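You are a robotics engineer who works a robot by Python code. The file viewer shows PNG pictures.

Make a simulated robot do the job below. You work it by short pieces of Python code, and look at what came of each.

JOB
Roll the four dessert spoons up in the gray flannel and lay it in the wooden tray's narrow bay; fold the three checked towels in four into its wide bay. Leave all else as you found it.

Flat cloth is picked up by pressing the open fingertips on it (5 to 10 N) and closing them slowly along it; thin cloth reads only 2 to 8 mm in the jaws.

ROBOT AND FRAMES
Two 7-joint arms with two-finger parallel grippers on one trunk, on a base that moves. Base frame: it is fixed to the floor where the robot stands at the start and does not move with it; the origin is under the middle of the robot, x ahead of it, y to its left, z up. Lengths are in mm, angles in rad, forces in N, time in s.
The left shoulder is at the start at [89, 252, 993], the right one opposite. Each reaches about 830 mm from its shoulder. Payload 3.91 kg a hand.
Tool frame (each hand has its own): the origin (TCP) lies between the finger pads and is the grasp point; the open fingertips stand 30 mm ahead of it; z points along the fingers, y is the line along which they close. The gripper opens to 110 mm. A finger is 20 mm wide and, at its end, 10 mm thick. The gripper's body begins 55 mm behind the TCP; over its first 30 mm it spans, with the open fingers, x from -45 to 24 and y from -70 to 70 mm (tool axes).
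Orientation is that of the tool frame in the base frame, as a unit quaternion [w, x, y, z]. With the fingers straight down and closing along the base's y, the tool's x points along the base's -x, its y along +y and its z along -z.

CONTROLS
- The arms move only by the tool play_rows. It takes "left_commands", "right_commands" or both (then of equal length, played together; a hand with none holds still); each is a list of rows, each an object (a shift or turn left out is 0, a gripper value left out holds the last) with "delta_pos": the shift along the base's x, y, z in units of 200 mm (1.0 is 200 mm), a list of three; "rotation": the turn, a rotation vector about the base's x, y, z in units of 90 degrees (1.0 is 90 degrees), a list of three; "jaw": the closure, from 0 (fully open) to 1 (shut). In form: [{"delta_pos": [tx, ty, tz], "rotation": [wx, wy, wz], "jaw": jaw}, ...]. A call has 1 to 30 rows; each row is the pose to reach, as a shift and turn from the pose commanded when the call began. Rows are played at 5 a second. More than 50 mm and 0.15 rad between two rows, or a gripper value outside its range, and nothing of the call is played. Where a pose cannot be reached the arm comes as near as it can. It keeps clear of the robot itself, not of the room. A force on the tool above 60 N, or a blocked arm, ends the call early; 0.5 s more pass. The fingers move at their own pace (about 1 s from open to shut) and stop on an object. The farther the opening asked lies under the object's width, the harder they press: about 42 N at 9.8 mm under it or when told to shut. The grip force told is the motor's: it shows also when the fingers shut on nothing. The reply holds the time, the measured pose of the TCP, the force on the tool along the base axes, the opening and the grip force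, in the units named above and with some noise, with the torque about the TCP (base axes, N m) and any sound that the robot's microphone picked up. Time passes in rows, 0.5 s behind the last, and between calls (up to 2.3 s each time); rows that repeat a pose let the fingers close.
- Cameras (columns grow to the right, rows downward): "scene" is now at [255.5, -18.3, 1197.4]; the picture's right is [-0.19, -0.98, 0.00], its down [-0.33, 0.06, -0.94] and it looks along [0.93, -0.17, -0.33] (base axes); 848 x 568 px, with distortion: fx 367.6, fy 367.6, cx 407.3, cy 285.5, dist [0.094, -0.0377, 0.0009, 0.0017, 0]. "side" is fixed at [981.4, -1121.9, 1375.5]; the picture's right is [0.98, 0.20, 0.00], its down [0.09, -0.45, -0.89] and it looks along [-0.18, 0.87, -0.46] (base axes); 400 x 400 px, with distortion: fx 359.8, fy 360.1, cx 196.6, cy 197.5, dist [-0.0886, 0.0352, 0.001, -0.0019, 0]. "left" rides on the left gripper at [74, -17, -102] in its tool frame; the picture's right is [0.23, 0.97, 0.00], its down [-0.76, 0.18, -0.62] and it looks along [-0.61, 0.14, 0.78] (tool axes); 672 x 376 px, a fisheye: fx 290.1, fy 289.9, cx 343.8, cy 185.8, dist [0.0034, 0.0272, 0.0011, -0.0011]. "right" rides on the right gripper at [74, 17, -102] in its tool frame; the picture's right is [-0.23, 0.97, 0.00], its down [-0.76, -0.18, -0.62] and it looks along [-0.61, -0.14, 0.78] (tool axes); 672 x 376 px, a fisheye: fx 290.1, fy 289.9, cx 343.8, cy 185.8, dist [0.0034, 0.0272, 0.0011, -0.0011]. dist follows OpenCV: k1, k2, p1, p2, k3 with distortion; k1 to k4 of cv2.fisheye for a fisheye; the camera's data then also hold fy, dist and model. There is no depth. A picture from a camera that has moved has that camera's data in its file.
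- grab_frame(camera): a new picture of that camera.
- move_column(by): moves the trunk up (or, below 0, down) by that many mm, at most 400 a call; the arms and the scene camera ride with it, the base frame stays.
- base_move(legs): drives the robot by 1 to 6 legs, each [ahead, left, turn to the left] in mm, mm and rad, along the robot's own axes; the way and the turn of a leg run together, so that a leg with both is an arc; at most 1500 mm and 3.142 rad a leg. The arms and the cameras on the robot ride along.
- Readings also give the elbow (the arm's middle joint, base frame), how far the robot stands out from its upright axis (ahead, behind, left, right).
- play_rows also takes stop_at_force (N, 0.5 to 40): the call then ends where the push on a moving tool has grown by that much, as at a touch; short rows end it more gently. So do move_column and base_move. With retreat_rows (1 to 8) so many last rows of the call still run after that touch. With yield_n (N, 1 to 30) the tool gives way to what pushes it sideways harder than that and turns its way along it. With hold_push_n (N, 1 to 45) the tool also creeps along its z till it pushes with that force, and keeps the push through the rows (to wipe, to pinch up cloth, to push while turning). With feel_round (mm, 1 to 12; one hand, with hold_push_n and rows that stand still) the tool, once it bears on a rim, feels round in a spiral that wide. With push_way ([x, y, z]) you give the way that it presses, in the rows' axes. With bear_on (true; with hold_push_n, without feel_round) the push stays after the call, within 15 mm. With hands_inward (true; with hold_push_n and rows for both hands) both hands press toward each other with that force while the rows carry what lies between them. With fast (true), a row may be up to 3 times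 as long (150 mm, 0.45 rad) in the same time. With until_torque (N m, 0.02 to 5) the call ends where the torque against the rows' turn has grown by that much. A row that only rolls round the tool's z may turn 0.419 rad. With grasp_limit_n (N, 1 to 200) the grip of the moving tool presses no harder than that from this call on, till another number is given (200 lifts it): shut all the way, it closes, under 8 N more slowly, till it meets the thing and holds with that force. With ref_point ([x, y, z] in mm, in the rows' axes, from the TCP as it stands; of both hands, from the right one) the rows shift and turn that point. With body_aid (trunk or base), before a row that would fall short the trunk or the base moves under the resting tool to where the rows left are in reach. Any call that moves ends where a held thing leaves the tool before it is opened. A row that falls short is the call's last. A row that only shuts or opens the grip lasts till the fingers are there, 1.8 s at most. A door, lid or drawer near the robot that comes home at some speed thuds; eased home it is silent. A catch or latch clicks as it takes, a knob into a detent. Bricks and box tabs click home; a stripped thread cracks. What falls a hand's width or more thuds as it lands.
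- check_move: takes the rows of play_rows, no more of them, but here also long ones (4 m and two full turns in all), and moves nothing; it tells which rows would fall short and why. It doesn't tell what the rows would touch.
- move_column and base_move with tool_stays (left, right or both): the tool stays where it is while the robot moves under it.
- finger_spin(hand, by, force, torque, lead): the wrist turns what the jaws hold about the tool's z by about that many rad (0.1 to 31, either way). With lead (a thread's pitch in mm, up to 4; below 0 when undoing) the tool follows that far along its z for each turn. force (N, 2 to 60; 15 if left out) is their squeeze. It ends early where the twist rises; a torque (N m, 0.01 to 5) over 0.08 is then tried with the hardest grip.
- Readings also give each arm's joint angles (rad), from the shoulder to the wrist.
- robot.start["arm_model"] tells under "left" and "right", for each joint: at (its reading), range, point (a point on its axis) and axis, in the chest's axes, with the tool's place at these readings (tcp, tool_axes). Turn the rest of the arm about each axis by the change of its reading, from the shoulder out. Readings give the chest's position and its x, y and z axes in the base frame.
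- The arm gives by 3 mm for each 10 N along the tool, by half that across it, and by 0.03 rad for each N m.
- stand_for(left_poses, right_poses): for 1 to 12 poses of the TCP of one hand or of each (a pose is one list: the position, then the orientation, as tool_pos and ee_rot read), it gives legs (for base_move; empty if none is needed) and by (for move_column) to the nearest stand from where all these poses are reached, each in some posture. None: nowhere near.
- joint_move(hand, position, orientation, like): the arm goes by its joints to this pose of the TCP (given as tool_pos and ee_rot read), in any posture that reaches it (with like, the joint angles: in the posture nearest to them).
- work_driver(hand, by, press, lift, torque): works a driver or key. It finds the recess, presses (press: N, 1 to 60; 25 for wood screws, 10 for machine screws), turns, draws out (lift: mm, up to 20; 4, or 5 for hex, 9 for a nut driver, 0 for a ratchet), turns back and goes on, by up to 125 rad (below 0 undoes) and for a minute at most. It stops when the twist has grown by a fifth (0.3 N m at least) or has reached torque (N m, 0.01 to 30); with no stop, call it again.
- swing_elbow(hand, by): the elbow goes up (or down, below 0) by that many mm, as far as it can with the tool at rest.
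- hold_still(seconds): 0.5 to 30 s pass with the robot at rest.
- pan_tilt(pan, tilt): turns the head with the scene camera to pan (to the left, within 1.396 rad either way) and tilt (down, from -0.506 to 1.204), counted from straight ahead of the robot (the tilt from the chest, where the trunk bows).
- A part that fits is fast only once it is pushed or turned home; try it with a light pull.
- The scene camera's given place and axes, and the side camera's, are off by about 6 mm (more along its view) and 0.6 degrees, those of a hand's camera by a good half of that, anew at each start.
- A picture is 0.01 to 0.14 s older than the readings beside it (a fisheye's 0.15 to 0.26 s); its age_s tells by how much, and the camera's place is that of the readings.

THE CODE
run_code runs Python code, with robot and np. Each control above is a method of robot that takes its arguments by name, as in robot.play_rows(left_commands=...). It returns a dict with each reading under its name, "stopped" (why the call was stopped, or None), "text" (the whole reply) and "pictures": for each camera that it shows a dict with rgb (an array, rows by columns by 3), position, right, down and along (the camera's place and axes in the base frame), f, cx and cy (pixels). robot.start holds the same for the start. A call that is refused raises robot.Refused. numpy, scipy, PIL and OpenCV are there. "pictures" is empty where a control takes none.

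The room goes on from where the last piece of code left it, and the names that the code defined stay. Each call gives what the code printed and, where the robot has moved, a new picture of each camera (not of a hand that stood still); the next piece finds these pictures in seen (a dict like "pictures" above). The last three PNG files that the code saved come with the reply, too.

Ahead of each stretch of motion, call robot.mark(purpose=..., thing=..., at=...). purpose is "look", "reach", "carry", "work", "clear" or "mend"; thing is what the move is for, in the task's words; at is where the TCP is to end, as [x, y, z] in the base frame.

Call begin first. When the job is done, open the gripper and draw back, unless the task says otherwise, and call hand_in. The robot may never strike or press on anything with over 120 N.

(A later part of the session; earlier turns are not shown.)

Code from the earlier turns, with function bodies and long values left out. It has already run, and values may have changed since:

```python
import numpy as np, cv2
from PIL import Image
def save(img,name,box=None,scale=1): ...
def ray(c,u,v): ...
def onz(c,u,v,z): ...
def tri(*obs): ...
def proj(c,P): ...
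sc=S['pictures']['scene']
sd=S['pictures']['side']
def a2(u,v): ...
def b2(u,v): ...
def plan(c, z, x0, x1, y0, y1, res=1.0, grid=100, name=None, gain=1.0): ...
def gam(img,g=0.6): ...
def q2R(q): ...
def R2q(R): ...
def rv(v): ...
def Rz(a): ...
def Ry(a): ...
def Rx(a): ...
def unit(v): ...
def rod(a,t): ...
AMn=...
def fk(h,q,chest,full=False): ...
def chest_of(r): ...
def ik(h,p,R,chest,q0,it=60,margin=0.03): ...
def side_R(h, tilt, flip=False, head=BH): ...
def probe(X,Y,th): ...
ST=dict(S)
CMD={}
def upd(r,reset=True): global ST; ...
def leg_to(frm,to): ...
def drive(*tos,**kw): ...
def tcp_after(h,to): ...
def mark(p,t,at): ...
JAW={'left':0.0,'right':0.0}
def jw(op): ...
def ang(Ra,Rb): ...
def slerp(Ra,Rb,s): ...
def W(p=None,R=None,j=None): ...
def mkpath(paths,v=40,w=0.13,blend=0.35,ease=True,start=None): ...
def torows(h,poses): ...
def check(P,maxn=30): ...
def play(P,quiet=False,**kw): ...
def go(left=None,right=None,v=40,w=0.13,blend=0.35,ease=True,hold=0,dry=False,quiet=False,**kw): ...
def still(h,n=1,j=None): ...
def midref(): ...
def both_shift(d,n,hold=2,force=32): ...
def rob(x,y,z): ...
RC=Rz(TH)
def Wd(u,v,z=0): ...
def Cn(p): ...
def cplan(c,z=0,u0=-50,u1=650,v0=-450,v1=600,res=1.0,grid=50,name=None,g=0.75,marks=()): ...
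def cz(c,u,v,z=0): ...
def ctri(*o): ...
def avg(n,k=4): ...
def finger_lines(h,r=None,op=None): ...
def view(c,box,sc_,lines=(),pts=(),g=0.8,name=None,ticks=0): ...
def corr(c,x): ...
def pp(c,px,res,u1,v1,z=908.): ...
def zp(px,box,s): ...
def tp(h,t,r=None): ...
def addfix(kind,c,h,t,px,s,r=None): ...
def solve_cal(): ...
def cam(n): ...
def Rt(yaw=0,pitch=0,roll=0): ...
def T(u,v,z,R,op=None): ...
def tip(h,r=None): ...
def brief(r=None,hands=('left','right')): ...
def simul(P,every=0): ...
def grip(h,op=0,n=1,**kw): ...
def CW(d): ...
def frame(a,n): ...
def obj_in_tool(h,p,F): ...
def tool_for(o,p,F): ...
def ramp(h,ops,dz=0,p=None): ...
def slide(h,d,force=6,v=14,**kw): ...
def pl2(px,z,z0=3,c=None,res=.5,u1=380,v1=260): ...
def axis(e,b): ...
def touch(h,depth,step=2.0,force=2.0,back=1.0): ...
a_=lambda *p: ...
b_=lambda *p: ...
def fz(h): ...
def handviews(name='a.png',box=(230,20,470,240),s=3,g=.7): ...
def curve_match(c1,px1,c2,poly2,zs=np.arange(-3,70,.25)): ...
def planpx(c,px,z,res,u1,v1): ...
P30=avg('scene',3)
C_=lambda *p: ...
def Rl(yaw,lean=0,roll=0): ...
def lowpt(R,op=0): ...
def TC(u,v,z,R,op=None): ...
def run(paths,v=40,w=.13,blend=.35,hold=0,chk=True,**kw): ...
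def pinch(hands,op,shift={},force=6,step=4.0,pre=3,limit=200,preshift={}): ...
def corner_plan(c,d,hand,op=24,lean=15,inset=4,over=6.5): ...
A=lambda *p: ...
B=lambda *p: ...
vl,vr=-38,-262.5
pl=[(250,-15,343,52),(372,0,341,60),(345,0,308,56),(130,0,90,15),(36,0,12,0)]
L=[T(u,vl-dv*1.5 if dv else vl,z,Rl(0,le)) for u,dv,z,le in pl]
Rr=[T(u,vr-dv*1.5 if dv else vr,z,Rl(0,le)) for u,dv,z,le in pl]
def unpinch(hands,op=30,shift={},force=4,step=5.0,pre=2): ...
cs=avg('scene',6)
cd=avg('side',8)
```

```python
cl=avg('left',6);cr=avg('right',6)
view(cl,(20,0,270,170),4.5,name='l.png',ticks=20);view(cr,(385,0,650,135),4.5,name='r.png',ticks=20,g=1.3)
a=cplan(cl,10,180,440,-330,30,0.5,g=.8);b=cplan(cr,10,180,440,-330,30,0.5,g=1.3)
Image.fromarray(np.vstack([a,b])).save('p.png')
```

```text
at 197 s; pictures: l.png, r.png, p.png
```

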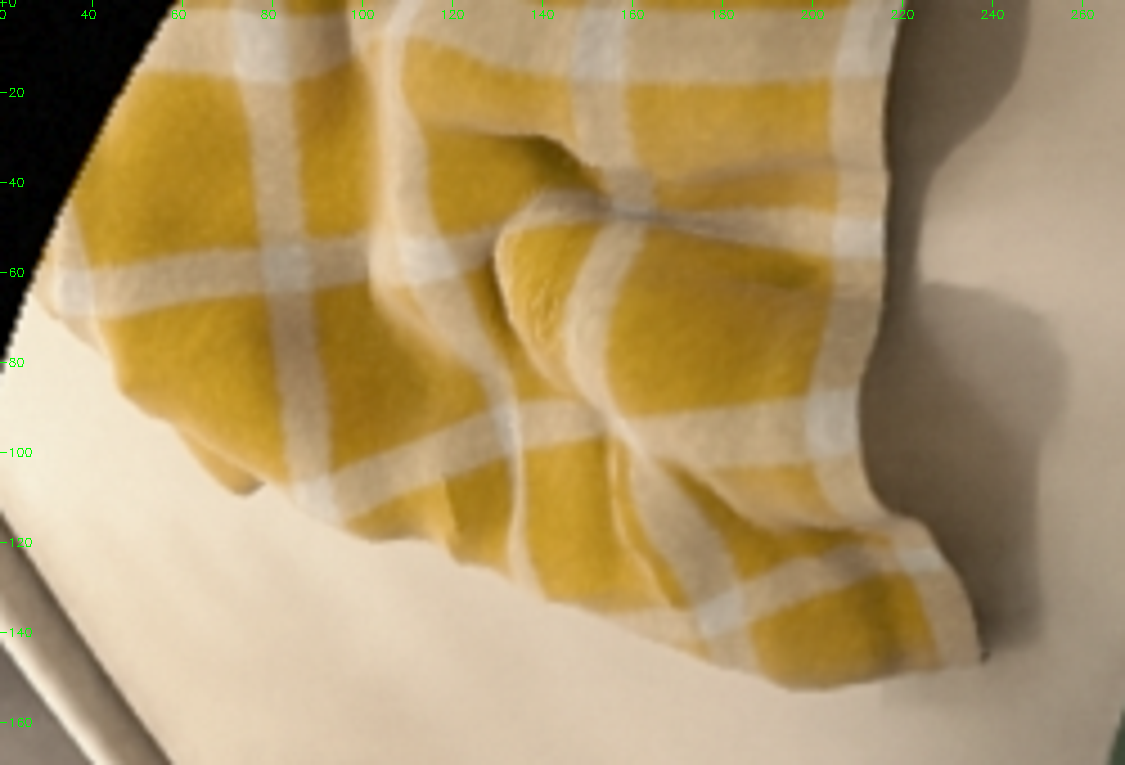

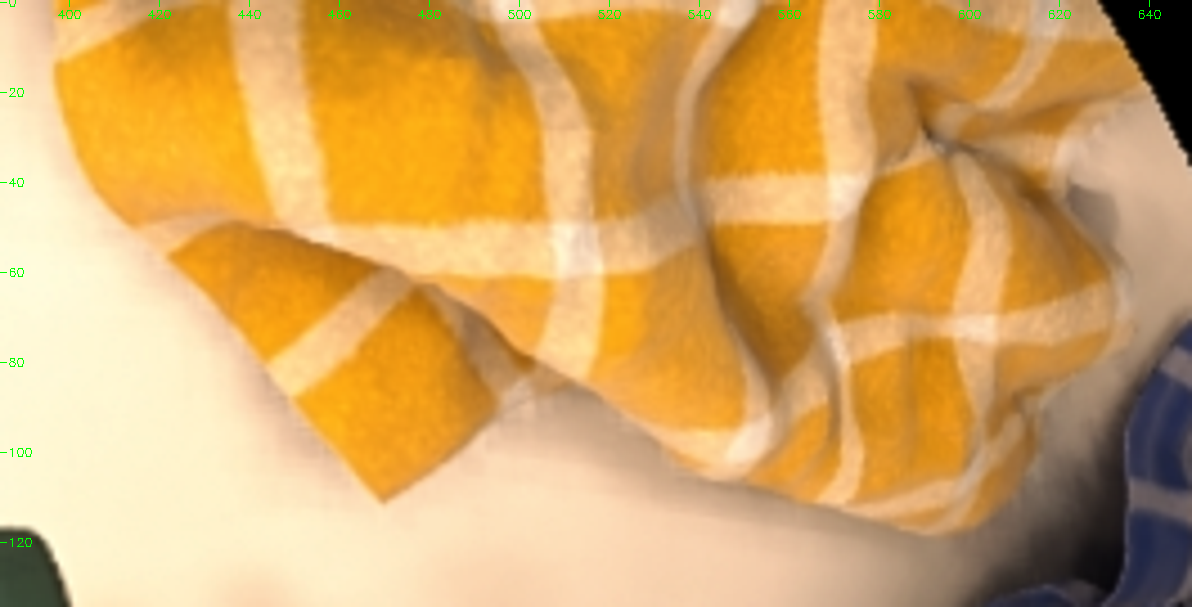

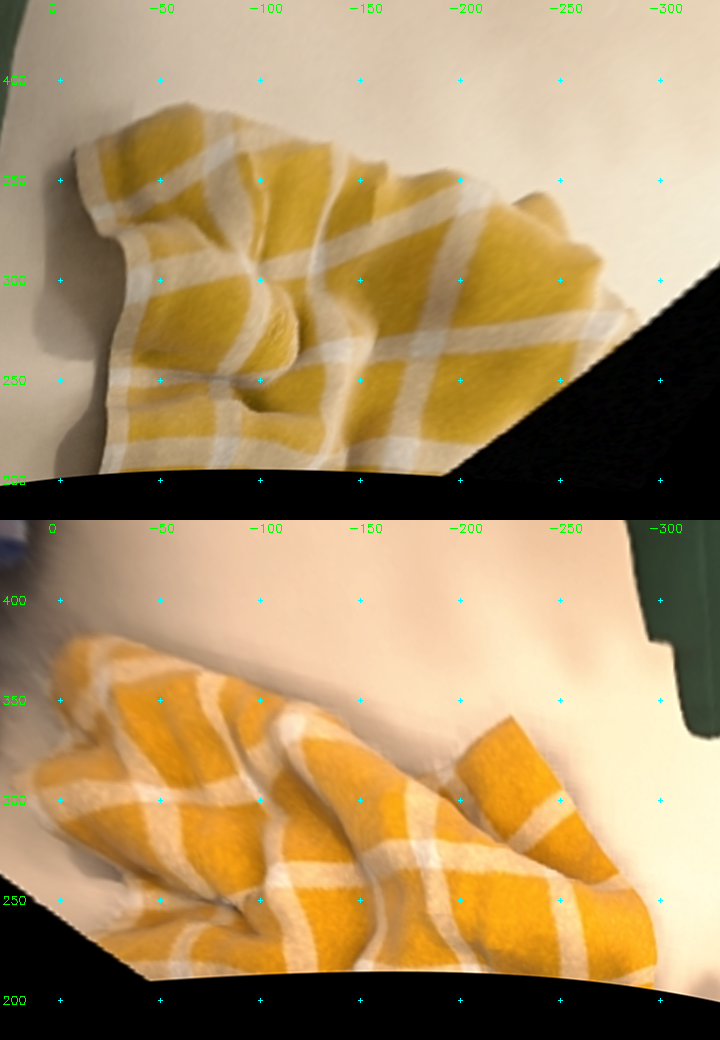

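```python
print('A',ctri((cs,486.7,259.8),(cr,470,110.5)),ctri((cs,486.7,259.8),(cd,343.5,263.5)))
print('A7 edge',ctri((cs,503.5,277),(cr,446.5,85)))
print('A far-edge x stripe',ctri((cs,472.5,267.5),(cr,495,92)))
print('B',ctri((cs,356.5,257),(cl,238,145.5)))
print('8xedge',ctri((cs,361,265),(cl,224,124)))
print('8x2',ctri((cs,387,252.5),(cl,179,138)))
print('7xedge',ctri((cs,364,278),(cl,204,94),(cr,631,67)))
print('7x2',ctri((cs,397,273),(cl,156,94),(cr,602,72)))
print('7x4',ctri((cs,445,259.5),(cl,90,110),(cr,551,97)))
print('6x4',ctri((cs,452.5,291),(cl,83,59),(cr,540,46)))
print('6x5',ctri((cs,484,285),(cr,512,55)))
print('6xedge',ctri((cl,210,52),(cr,623,34)))
view(cd,(300,200,365,285),11,name='d.png',ticks=10);
view(cs,(345,235,545,320),6,name='s.png',ticks=10);
```

```text
A (array([ 334.9, -228.2,   16.8]), [0.1, 0.1]) (array([ 336.8, -229. ,   14.5]), [0.4, 0.4])
A7 edge (array([ 304.3, -253.3,    6.3]), [0.2, 0.2])
A far-edge x stripe (array([ 313.1, -201.7,   18.8]), [1.2, 1.2])
B (array([351.9,  -4.5,  14.2]), [4.7, 4.7])
8xedge (array([321.4, -15.9,  20.8]), [1.7, 1.7])
8x2 (array([331.9, -59.7,  39.3]), [1.6, 1.6])
7xedge (array([279.5, -26.8,  32.9]), [1.8, 1.3, 0.8])
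7x2 (array([284.5, -76.9,  35.9]), [1.1, 0.3, 1.0])
7x4 (array([ 299.9, -153.2,   51. ]), [0.9, 0.4, 0.9])
6x4 (array([ 256.2, -163.4,   26.5]), [0.4, 1.1, 1.3])
6x5 (array([ 250.1, -207.4,   47.1]), [0.2, 0.2])
6xedge (array([252.4, -30.9,   7.3]), [0.4, 0.4])
at 197 s; pictures: d.png, s.png
```

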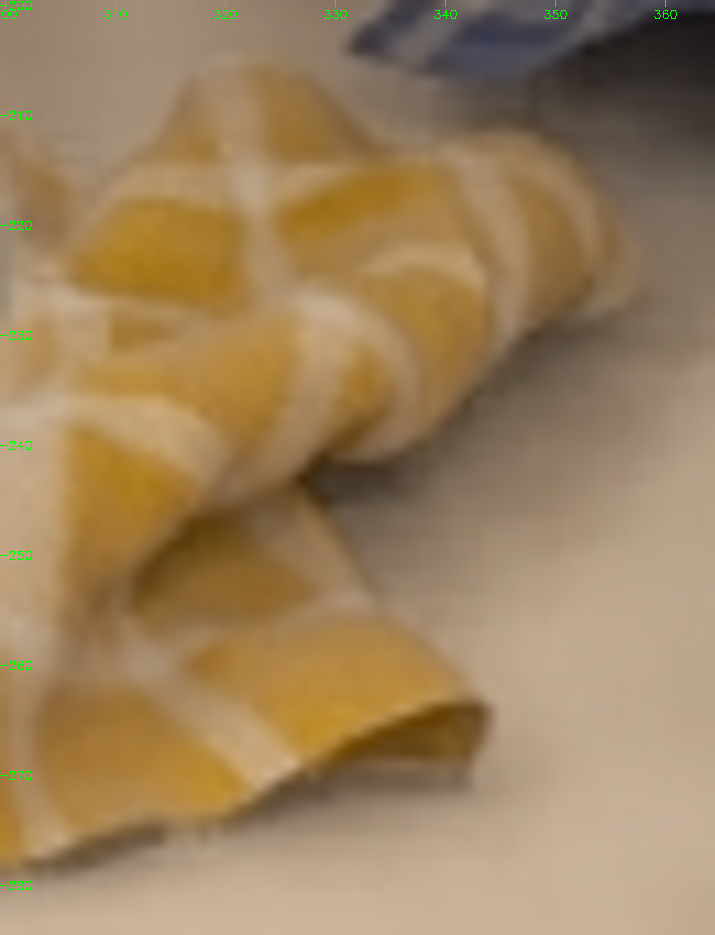

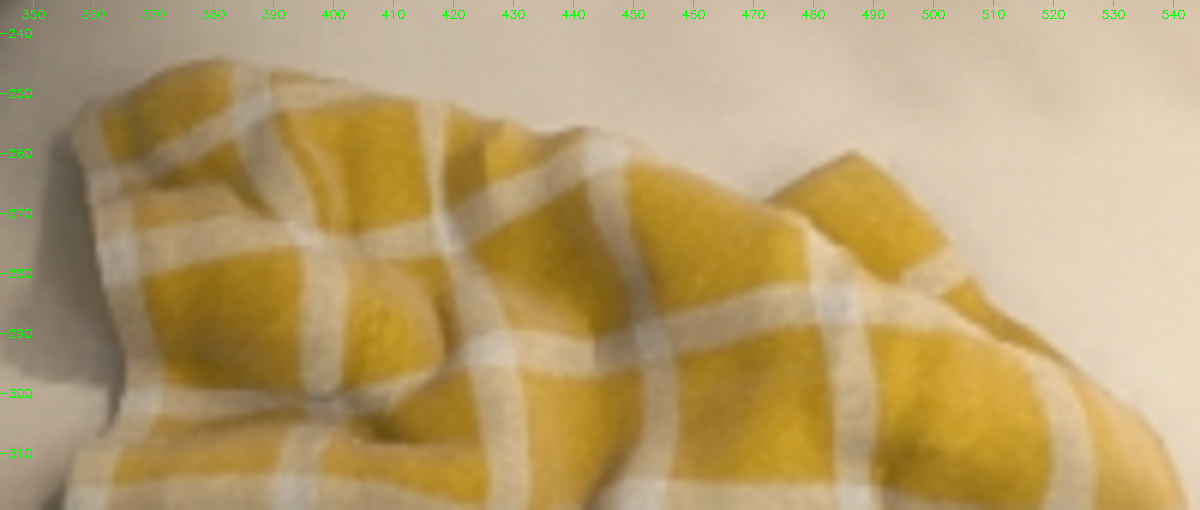

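```python
view(cs,(235,165,375,290),7,name='s.png',ticks=10);view(cd,(325,140,400,230),10,name='d.png',ticks=10);
view(cl,(290,105,540,275),4.5,name='l.png',ticks=20,g=.6);
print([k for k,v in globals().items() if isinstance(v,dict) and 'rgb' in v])
```

```text
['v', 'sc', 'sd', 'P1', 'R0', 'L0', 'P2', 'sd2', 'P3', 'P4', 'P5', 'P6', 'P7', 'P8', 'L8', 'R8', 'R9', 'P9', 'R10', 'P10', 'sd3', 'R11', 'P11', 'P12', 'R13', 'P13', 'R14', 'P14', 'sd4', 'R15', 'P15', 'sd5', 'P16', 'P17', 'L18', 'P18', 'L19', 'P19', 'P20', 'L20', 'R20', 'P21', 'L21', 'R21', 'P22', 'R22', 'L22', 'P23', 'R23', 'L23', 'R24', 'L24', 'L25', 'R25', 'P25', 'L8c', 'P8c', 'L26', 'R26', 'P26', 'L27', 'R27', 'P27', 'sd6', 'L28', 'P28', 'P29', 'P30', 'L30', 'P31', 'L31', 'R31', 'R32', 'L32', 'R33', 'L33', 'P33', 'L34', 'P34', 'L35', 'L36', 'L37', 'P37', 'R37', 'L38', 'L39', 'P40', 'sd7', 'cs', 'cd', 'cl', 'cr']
at 197 s; pictures: s.png, d.png, l.png
```

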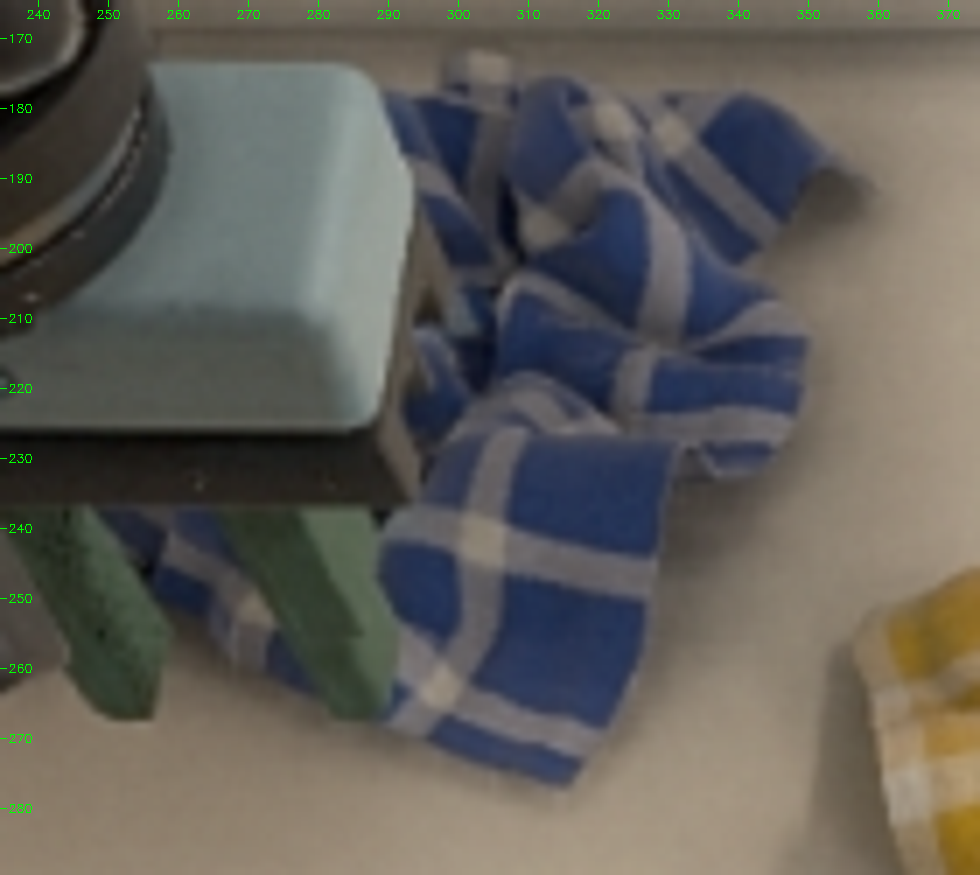

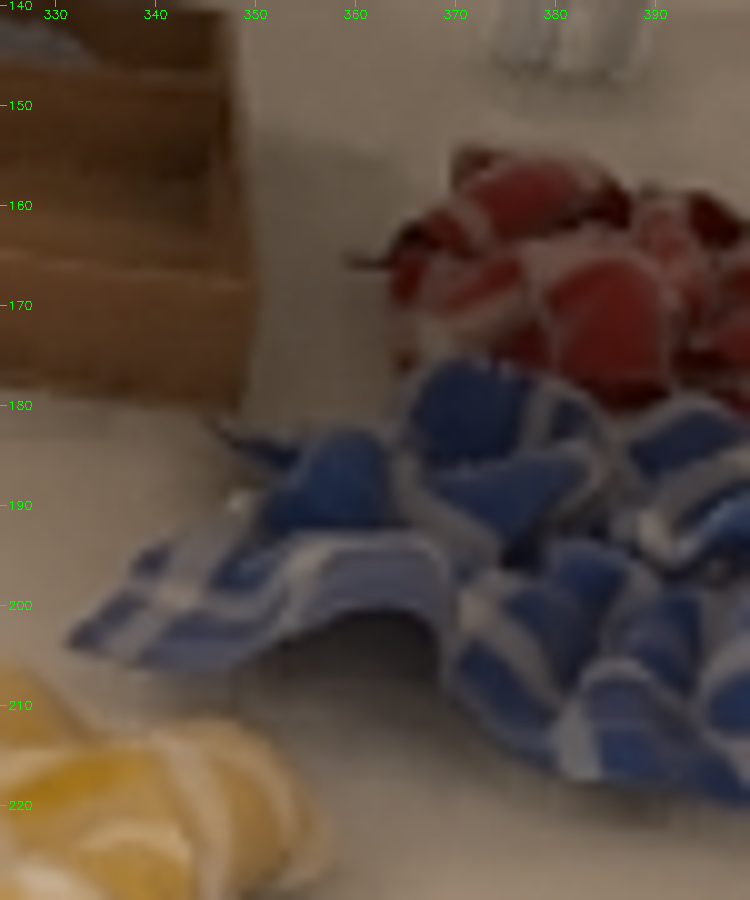

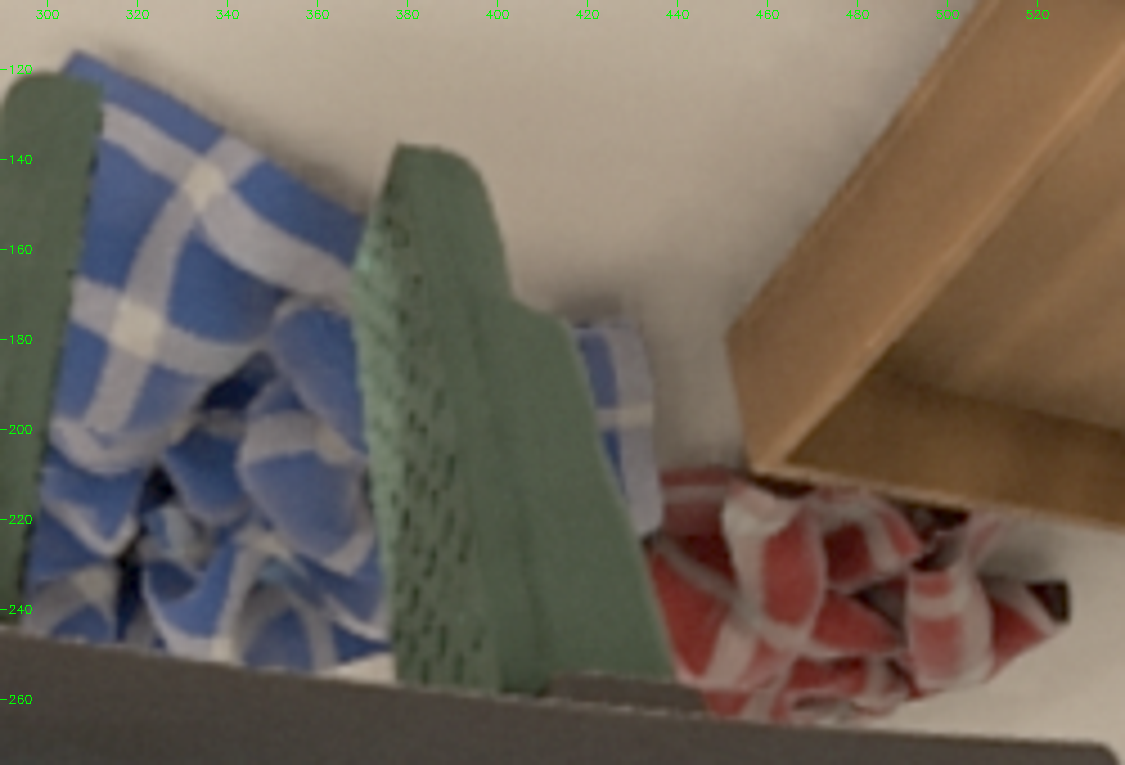

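```python
for h in ('left','right'):
    print(h,[ (round(j['range'][0],2),round(j['range'][1],2)) for j in robot.start['arm_model'][h]['joints']] if 'joints' in robot.start['arm_model'][h] else robot.start['arm_model'][h].keys())
def sim(paths,v=40,w=.13,blend=.35,every=4):
    P=mkpath(paths,v,w,blend);ch=chest_of(ST)
    for h,l in P.items():
        q=np.array(ST[h+'_joint angles'])
        for i,(p,R,j) in enumerate(l):
            q,ep,er,pts=ik(h,p,R,ch,q)
            if i%every==0 or i==len(l)-1 or ep>2: print(h,i,Cn(p+R[:,2]*30).round(),round(ep,1),round(er,2),q.round(2),'elb',Cn(pts[3]).round())
sim({'left':[T(211,-48,50,Rl(90)),T(211,-48,2,Rl(90)),T(210,-40,240,Rl(90))],'right':[T(204,-265,60,Rl(-90)),T(204,-265,2,Rl(-90)),T(210,-272,240,Rl(-90))]})
```

```text
left dict_keys(['at', 'range', 'point', 'axis', 'slides', 'tcp', 'tool_axes'])
right dict_keys(['at', 'range', 'point', 'axis', 'slides', 'tcp', 'tool_axes'])
left 0 [229.  80. 117.] 0.1 0.0 [ 1.92  0.72 -1.44  1.91 -1.76  1.61 -1.9 ] elb [ 35. 351. 290.]
left 4 [223.  38.  95.] 0.0 0.0 [ 1.88  0.57 -1.45  1.82 -1.75  1.67 -1.34] elb [ 61. 308. 278.]
left 8 [217.  -4.  72.] 0.0 0.0 [ 1.83  0.43 -1.44  1.7  -1.73  1.7  -0.82] elb [ 78. 267. 261.]
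left 12 [211. -47.  46.] 0.0 0.0 [ 1.76  0.33 -1.42  1.59 -1.72  1.67 -0.34] elb [ 86. 234. 239.]
left 16 [211. -45. 103.] 0.0 0.0 [ 1.85  0.33 -1.36  1.6  -1.63  1.76 -0.32] elb [ 88. 234. 268.]
left 20 [210. -40. 240.] 0.0 0.0 [ 2.07  0.28 -1.24  1.46 -1.46  1.95 -0.34] elb [ 87. 218. 342.]
right 0 [ 229. -347.  137.] 0.1 0.0 [ 1.99  0.9  -1.47  1.93 -1.69  1.58 -2.06] elb [  -6. -592.  305.]
right 4 [ 221. -321.  111.] 0.0 0.0 [ 1.96  0.8  -1.49  1.89 -1.69  1.63 -1.49] elb [  17. -568.  296.]
right 8 [ 212. -293.   85.] 0.0 0.0 [ 1.9   0.72 -1.49  1.84 -1.65  1.65 -0.95] elb [  35. -546.  283.]
right 12 [ 204. -266.   55.] 0.0 0.0 [ 1.84  0.66 -1.49  1.79 -1.63  1.61 -0.46] elb [  45. -530.  264.]
right 16 [ 207. -268.  103.] 0.0 0.0 [ 1.91  0.66 -1.45  1.77 -1.55  1.69 -0.45] elb [  46. -529.  286.]
right 20 [ 210. -272.  240.] 0.0 0.0 [ 2.13  0.6  -1.34  1.62 -1.37  1.91 -0.49] elb [  48. -512.  353.]
at 197 s; pictures: none, as the robot has not moved
```

```python
print(AMn['left']['rg'].round(2).tolist(),AMn['right']['rg'].round(2).tolist())
mark('reach','yellow checked towel, middle line',Wd(211,-48,32))
r=run({'left':[T(211,-48,55,Rl(90),30),T(211,-48,3.5,Rl(90),30)],'right':[T(204,-265,65,Rl(-90),30),T(204,-265,3.5,Rl(-90),30)]},chk=False,v=30,w=.145)
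cl=avg('left',3);cr=avg('right',3)
view(cl,(170,0,520,260),2.6,name='l.png');view(cr,(170,0,520,260),2.6,name='r.png',g=1.1);
```

```text
[[-1.15, 2.97], [-0.4, 2.57], [-2.57, 2.57], [0.03, 2.51], [-2.86, 2.86], [-2.01, 2.01], [-3.0, 3.0]] [[-1.15, 2.97], [-0.4, 2.57], [-2.57, 2.57], [0.03, 2.51], [-2.86, 2.86], [-2.01, 2.01], [-3.0, 3.0]]
t 200.1 stopped: None
  left tip [211.3 -47.8   1.8] z [-0.01 -0.01 -1.  ] y [-1.   -0.    0.01] F [ 0.4 -0.5  1.4] open 31.0 grip 0.1 q [1.72, 0.33, -1.48, 1.57, -1.75, 1.59, -0.34] elb [ 83. 234. 219.]
  right tip [ 203.8 -264.6    3. ] z [-0.   -0.01 -1.  ] y [ 1.    0.01 -0.  ] F [-0.7 -0.7  0.6] open 30.6 grip 0.0 q [1.78, 0.65, -1.56, 1.77, -1.7, 1.53, -0.46] elb [  46. -527.  242.]
at 200 s; pictures: scene, right, left, side, l.png, r.png
```

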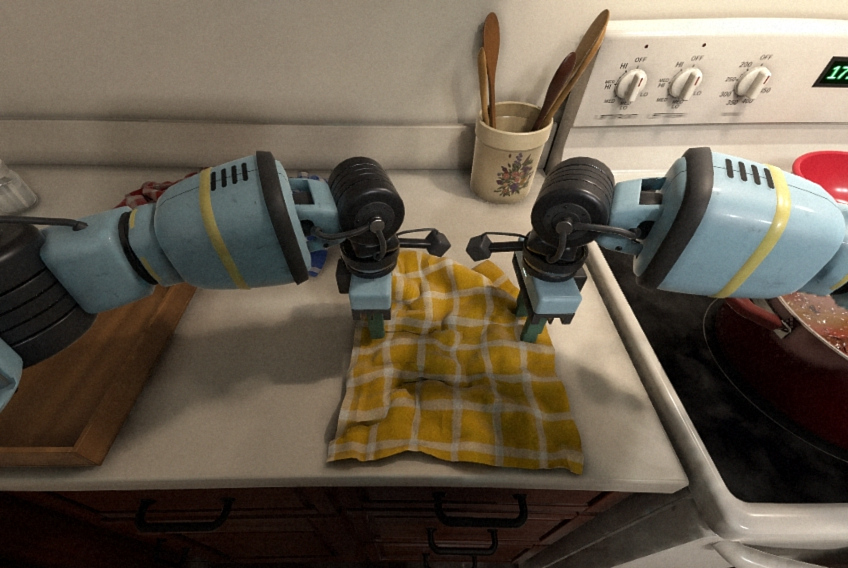

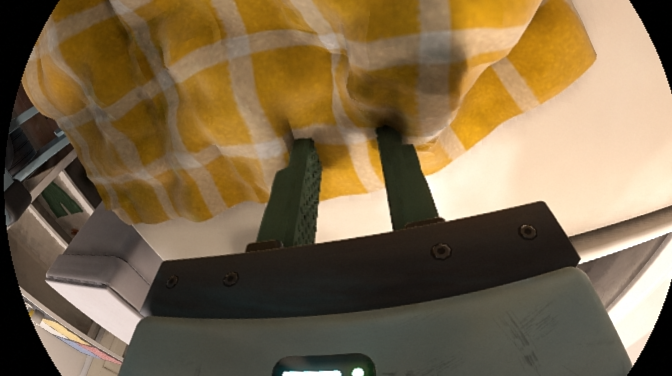

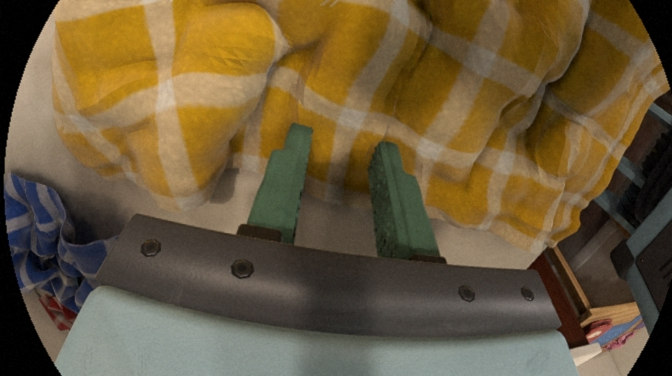

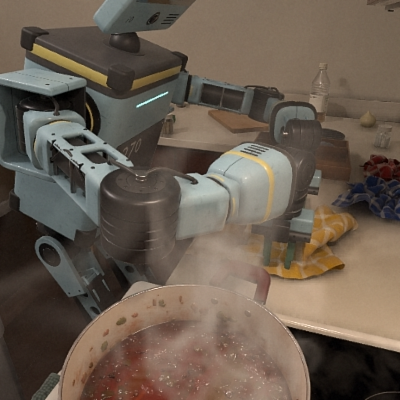

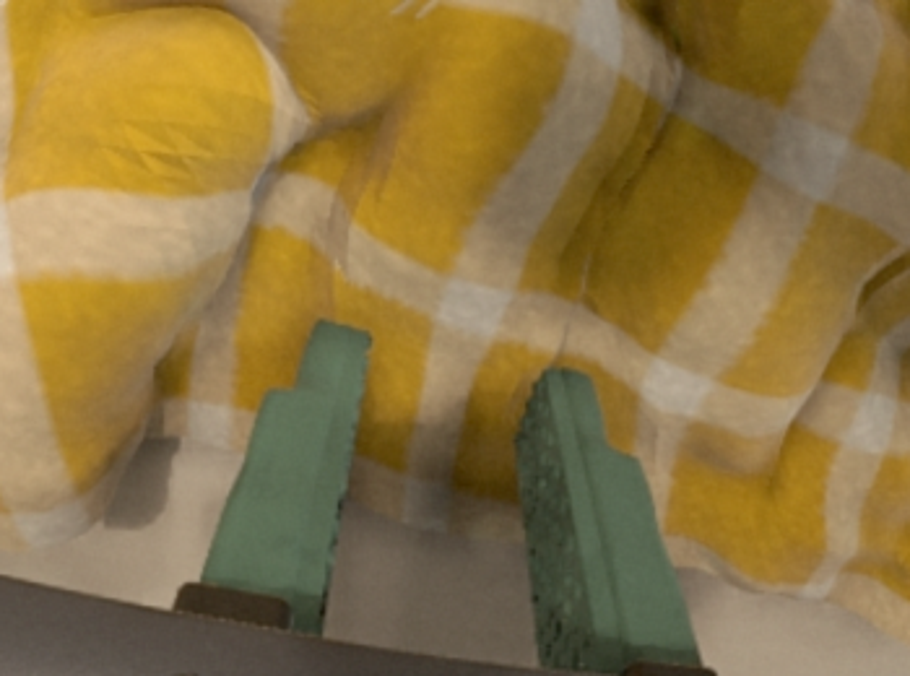

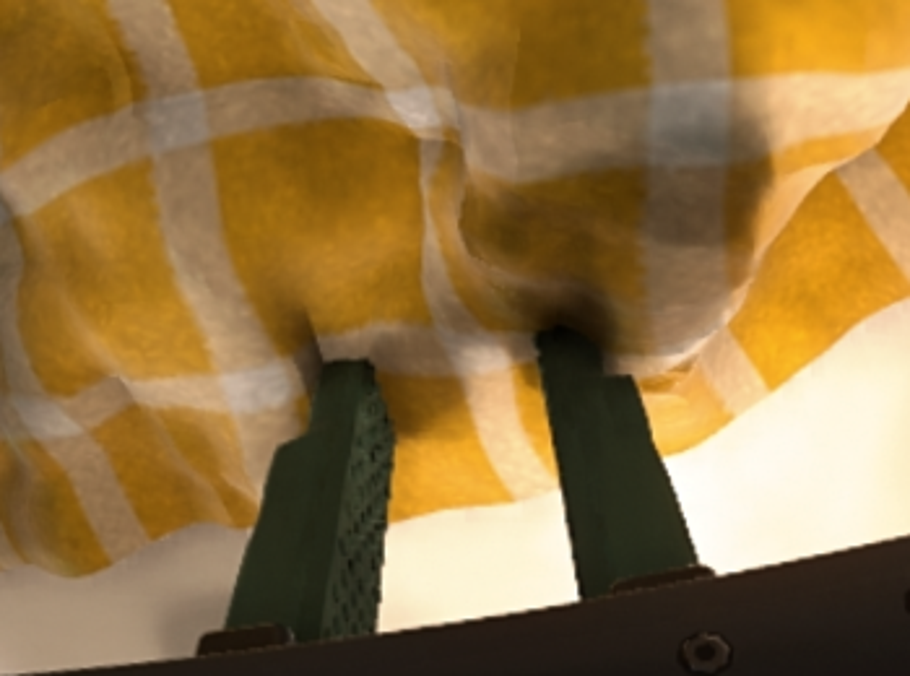

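```python
mark('work','yellow checked towel',Wd(210,-42,275))
r=pinch(('left','right'),30,shift={'left':[0,4,0],'right':[0,-4,0]},pre=2)
if min(r['left_opening'],r['right_opening'])>0.8:
    r=run({'left':[T(211,-43,30,Rl(90)),T(210,-41,245,Rl(90))],'right':[T(205,-269,30,Rl(-90)),T(210,-273,245,Rl(-90))]},chk=False,v=30,hold=1)
cs=avg('scene',3);cd=avg('side',6)
view(cs,(250,80,650,420),2.6,name='s.png');view(cd,(200,110,360,300),5,name='d.png',ticks=20);
```

```text
t 217.3 stopped: None
  left tip [211.1 -44.6   1.6] z [-0. -0. -1.] y [-1. -0.  0.] F [ 0.5 -1.6  4.8] open 2.0 grip 25.8 q [1.72, 0.34, -1.48, 1.58, -1.76, 1.59, -0.34] elb [ 83. 237. 220.]
  right tip [ 203.9 -268.5    1.5] z [-0. -0. -1.] y [ 1.    0.01 -0.  ] F [-0.9 -1.1  6.9] open 2.3 grip 22.7 q [1.77, 0.66, -1.55, 1.77, -1.7, 1.52, -0.47] elb [  43. -530.  240.]
t 219.7 stopped: None
  left tip [209.5 -40.7 244.3] z [-0.01 -0.   -1.  ] y [-1.   -0.    0.01] F [ 0.5 -3.9 -0.2] open 2.0 grip 26.1 q [2.26, 0.31, -1.5, 1.45, -1.26, 1.77, -0.38] elb [ 72. 226. 394.]
  right tip [ 209.8 -272.   246.1] z [-0.01  0.01 -1.  ] y [ 1.   -0.   -0.01] F [-0.6  2.5  0.3] open 2.3 grip 22.3 q [2.29, 0.61, -1.55, 1.61, -1.24, 1.79, -0.53] elb [  35. -515.  391.]
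at 220 s; pictures: scene, right, left, side, s.png, d.png
```

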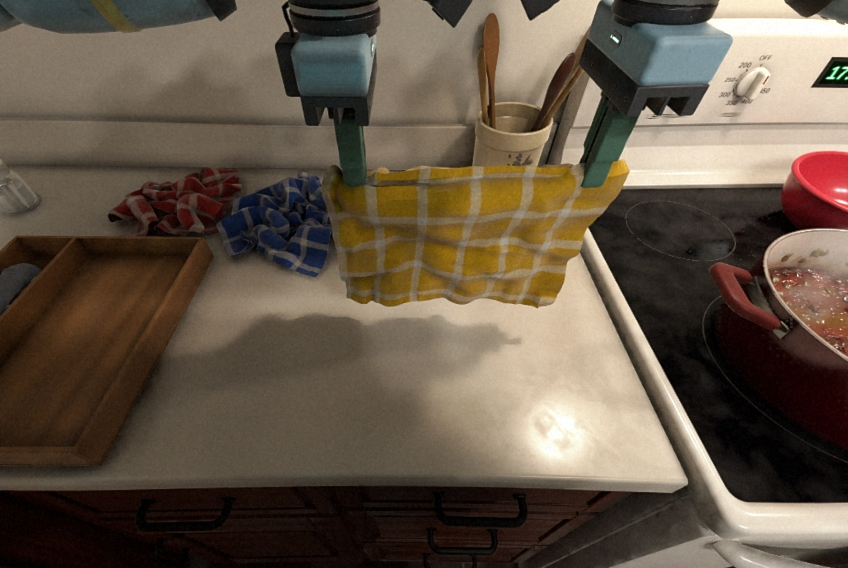

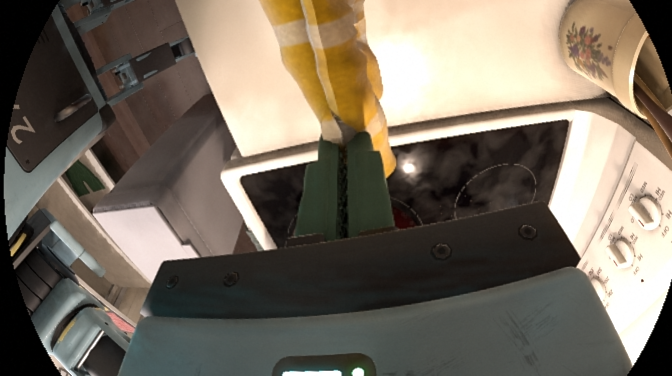

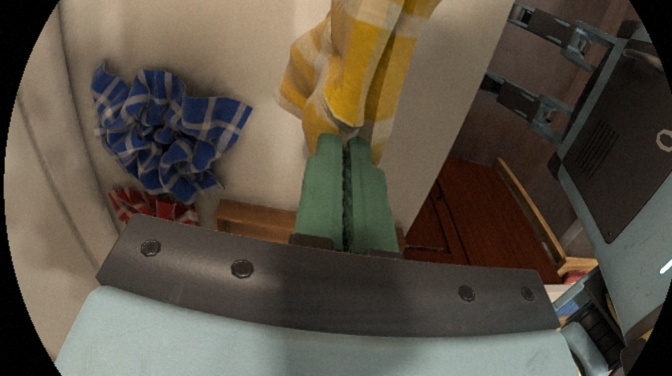

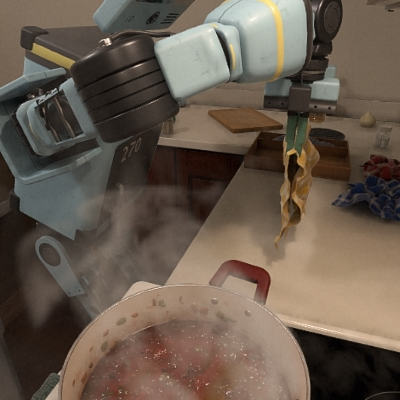

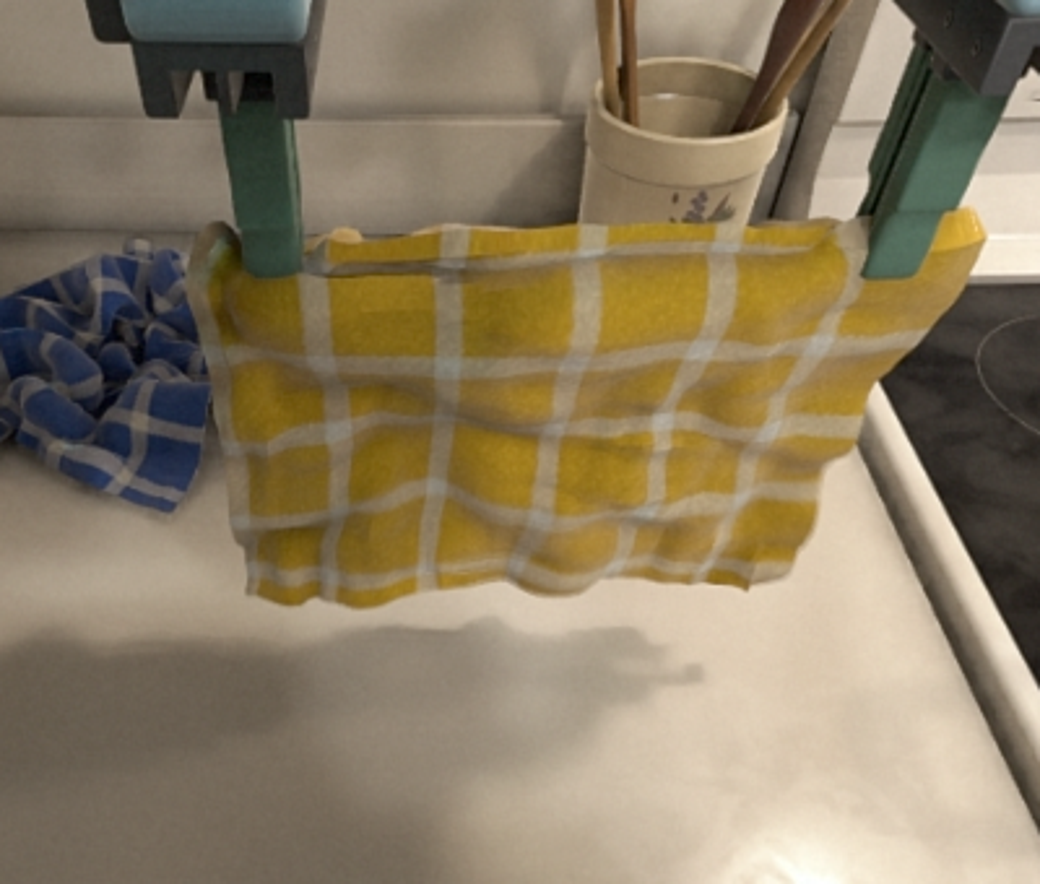

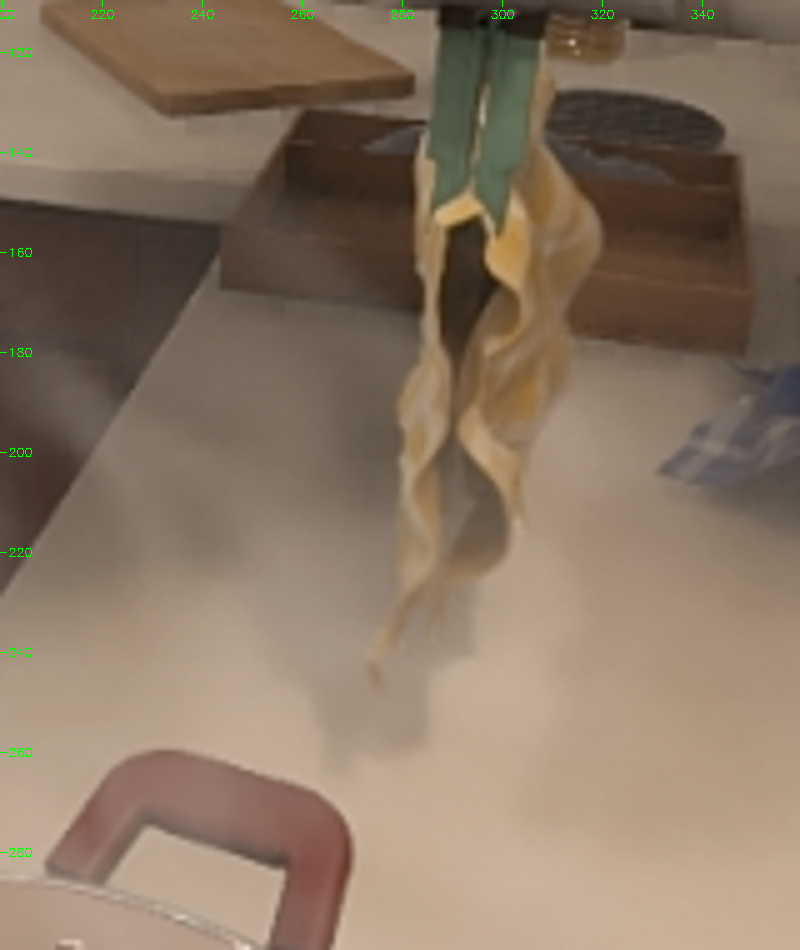

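```python
print(ST['stands out'],ST['robot x, y, heading'],ST['chest position'])
view(cd,(60,80,300,330),4,name='d.png',ticks=20);
for p in [(245,154),(200,150),(170,146),(235,170),(200,224)]: print(p,cz(cd,*p,0))
cl=avg('left',3);view(cl,(330,0,672,376),2.6,name='l.png',ticks=20,g=.55);
for n in ['P1','P2','P3','P4','P5','P6','P7','P8','P30','P31','P33','P34','P37','P40']:
    c=globals()[n];print(n,Cn(c['position']).round(),(RC.T@np.array(c['along'])).round(2))
```

```text
[550.0, 280.0, 390.0, 480.0] [559.4, -291.2, -0.119] [585.6, -293.9, 1203.4]
(245, 154) [  7.  363.8   0. ]
(200, 150) [-162.9  350.4    0. ]
(170, 146) [-287.7  356.2    0. ]
(235, 170) [  6.9 204.6   0. ]
(200, 224) [   4.1 -154.4    0. ]
P1 [-675.   70.  238.] [ 0.31 -0.58 -0.75]
P2 [-715. -220.  258.] [ 0.81 -0.07 -0.58]
P3 [-716. -220.  258.] [ 0.81 -0.07 -0.58]
P4 [-720. -270.  258.] [ 0.81 -0.07 -0.58]
P5 [-746. -661.  258.] [ 0.81 -0.07 -0.58]
P6 [-822. -655.  475.] [ 0.81 -0.07 -0.58]
P7 [-109.    1.  475.] [ 0.82  0.   -0.58]
P8 [-126.    2.  443.] [ 0.54 -0.   -0.84]
P30 [-141.  -52.  445.] [ 0.45  0.31 -0.84]
P31 [-140.  -52.  444.] [ 0.45  0.31 -0.84]
P33 [-115.  -94.  455.] [ 0.67  0.   -0.75]
P34 [-115.  -94.  455.] [ 0.67  0.   -0.75]
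P37 [-114.  -94.  454.] [ 0.67  0.   -0.75]
P40 [-115.  -94.  456.] [ 0.67  0.   -0.75]
at 222 s; pictures: d.png, l.png
```

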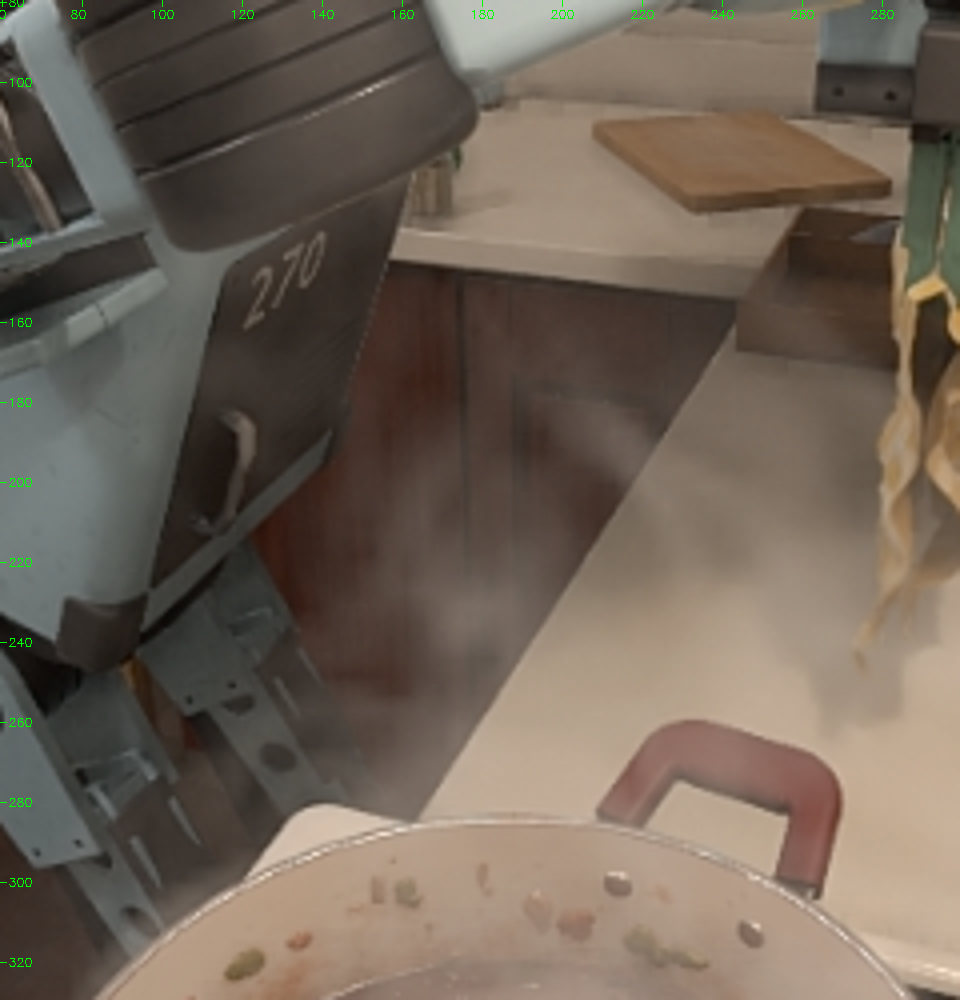

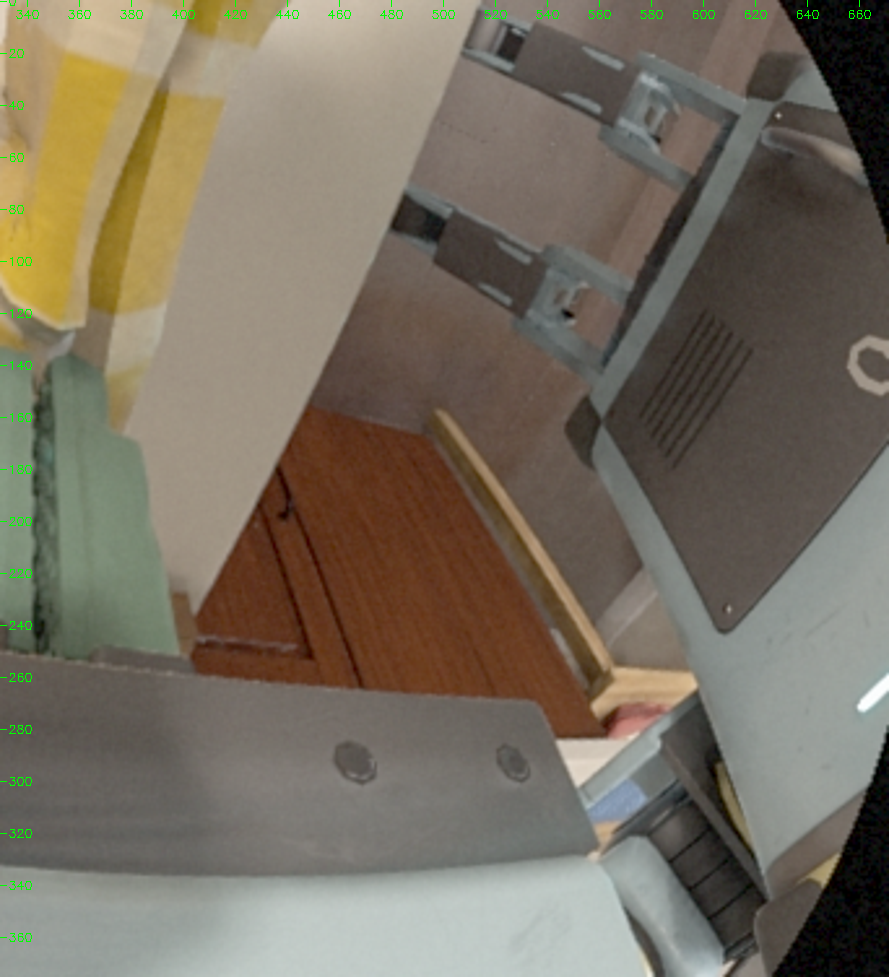

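```python
for p in [(248,143.5),(200,139.5),(162,136.5)]: print(p,cz(cd,*p,0))
for p in [(245,154),(200,150),(170,146)]: print(p,cz(cd,*p,-38))
for p in [(450,157),(493,167),(498,158),(562,258)]: print('floor',p,cz(cl,*p,-912))
view(P30,(0,0,848,568),1.3,name='s.png',ticks=50,g=.6);view(sc,(0,0,848,568),1.3,name='l.png',ticks=50,g=.6);
view(sd,(0,0,400,400),2.5,name='d.png',ticks=50,g=.6);
```

```text
(248, 143.5) [ -6.4 485.2   0. ]
(200, 139.5) [-202.4  470.     0. ]
(162, 136.5) [-365.8  457.1    0. ]
(245, 154) [-12.1 465.1 -38. ]
(200, 150) [-195.9  450.6  -38. ]
(170, 146) [-330.9  457.   -38. ]
floor (450, 157) [-539.7  542.9 -912. ]
floor (493, 167) [-842.7  538.6 -912. ]
floor (498, 158) [-842.2  473.4 -912. ]
floor (562, 258) [-2243.7  1273.6  -912. ]
at 222 s; pictures: s.png, l.png, d.png
```

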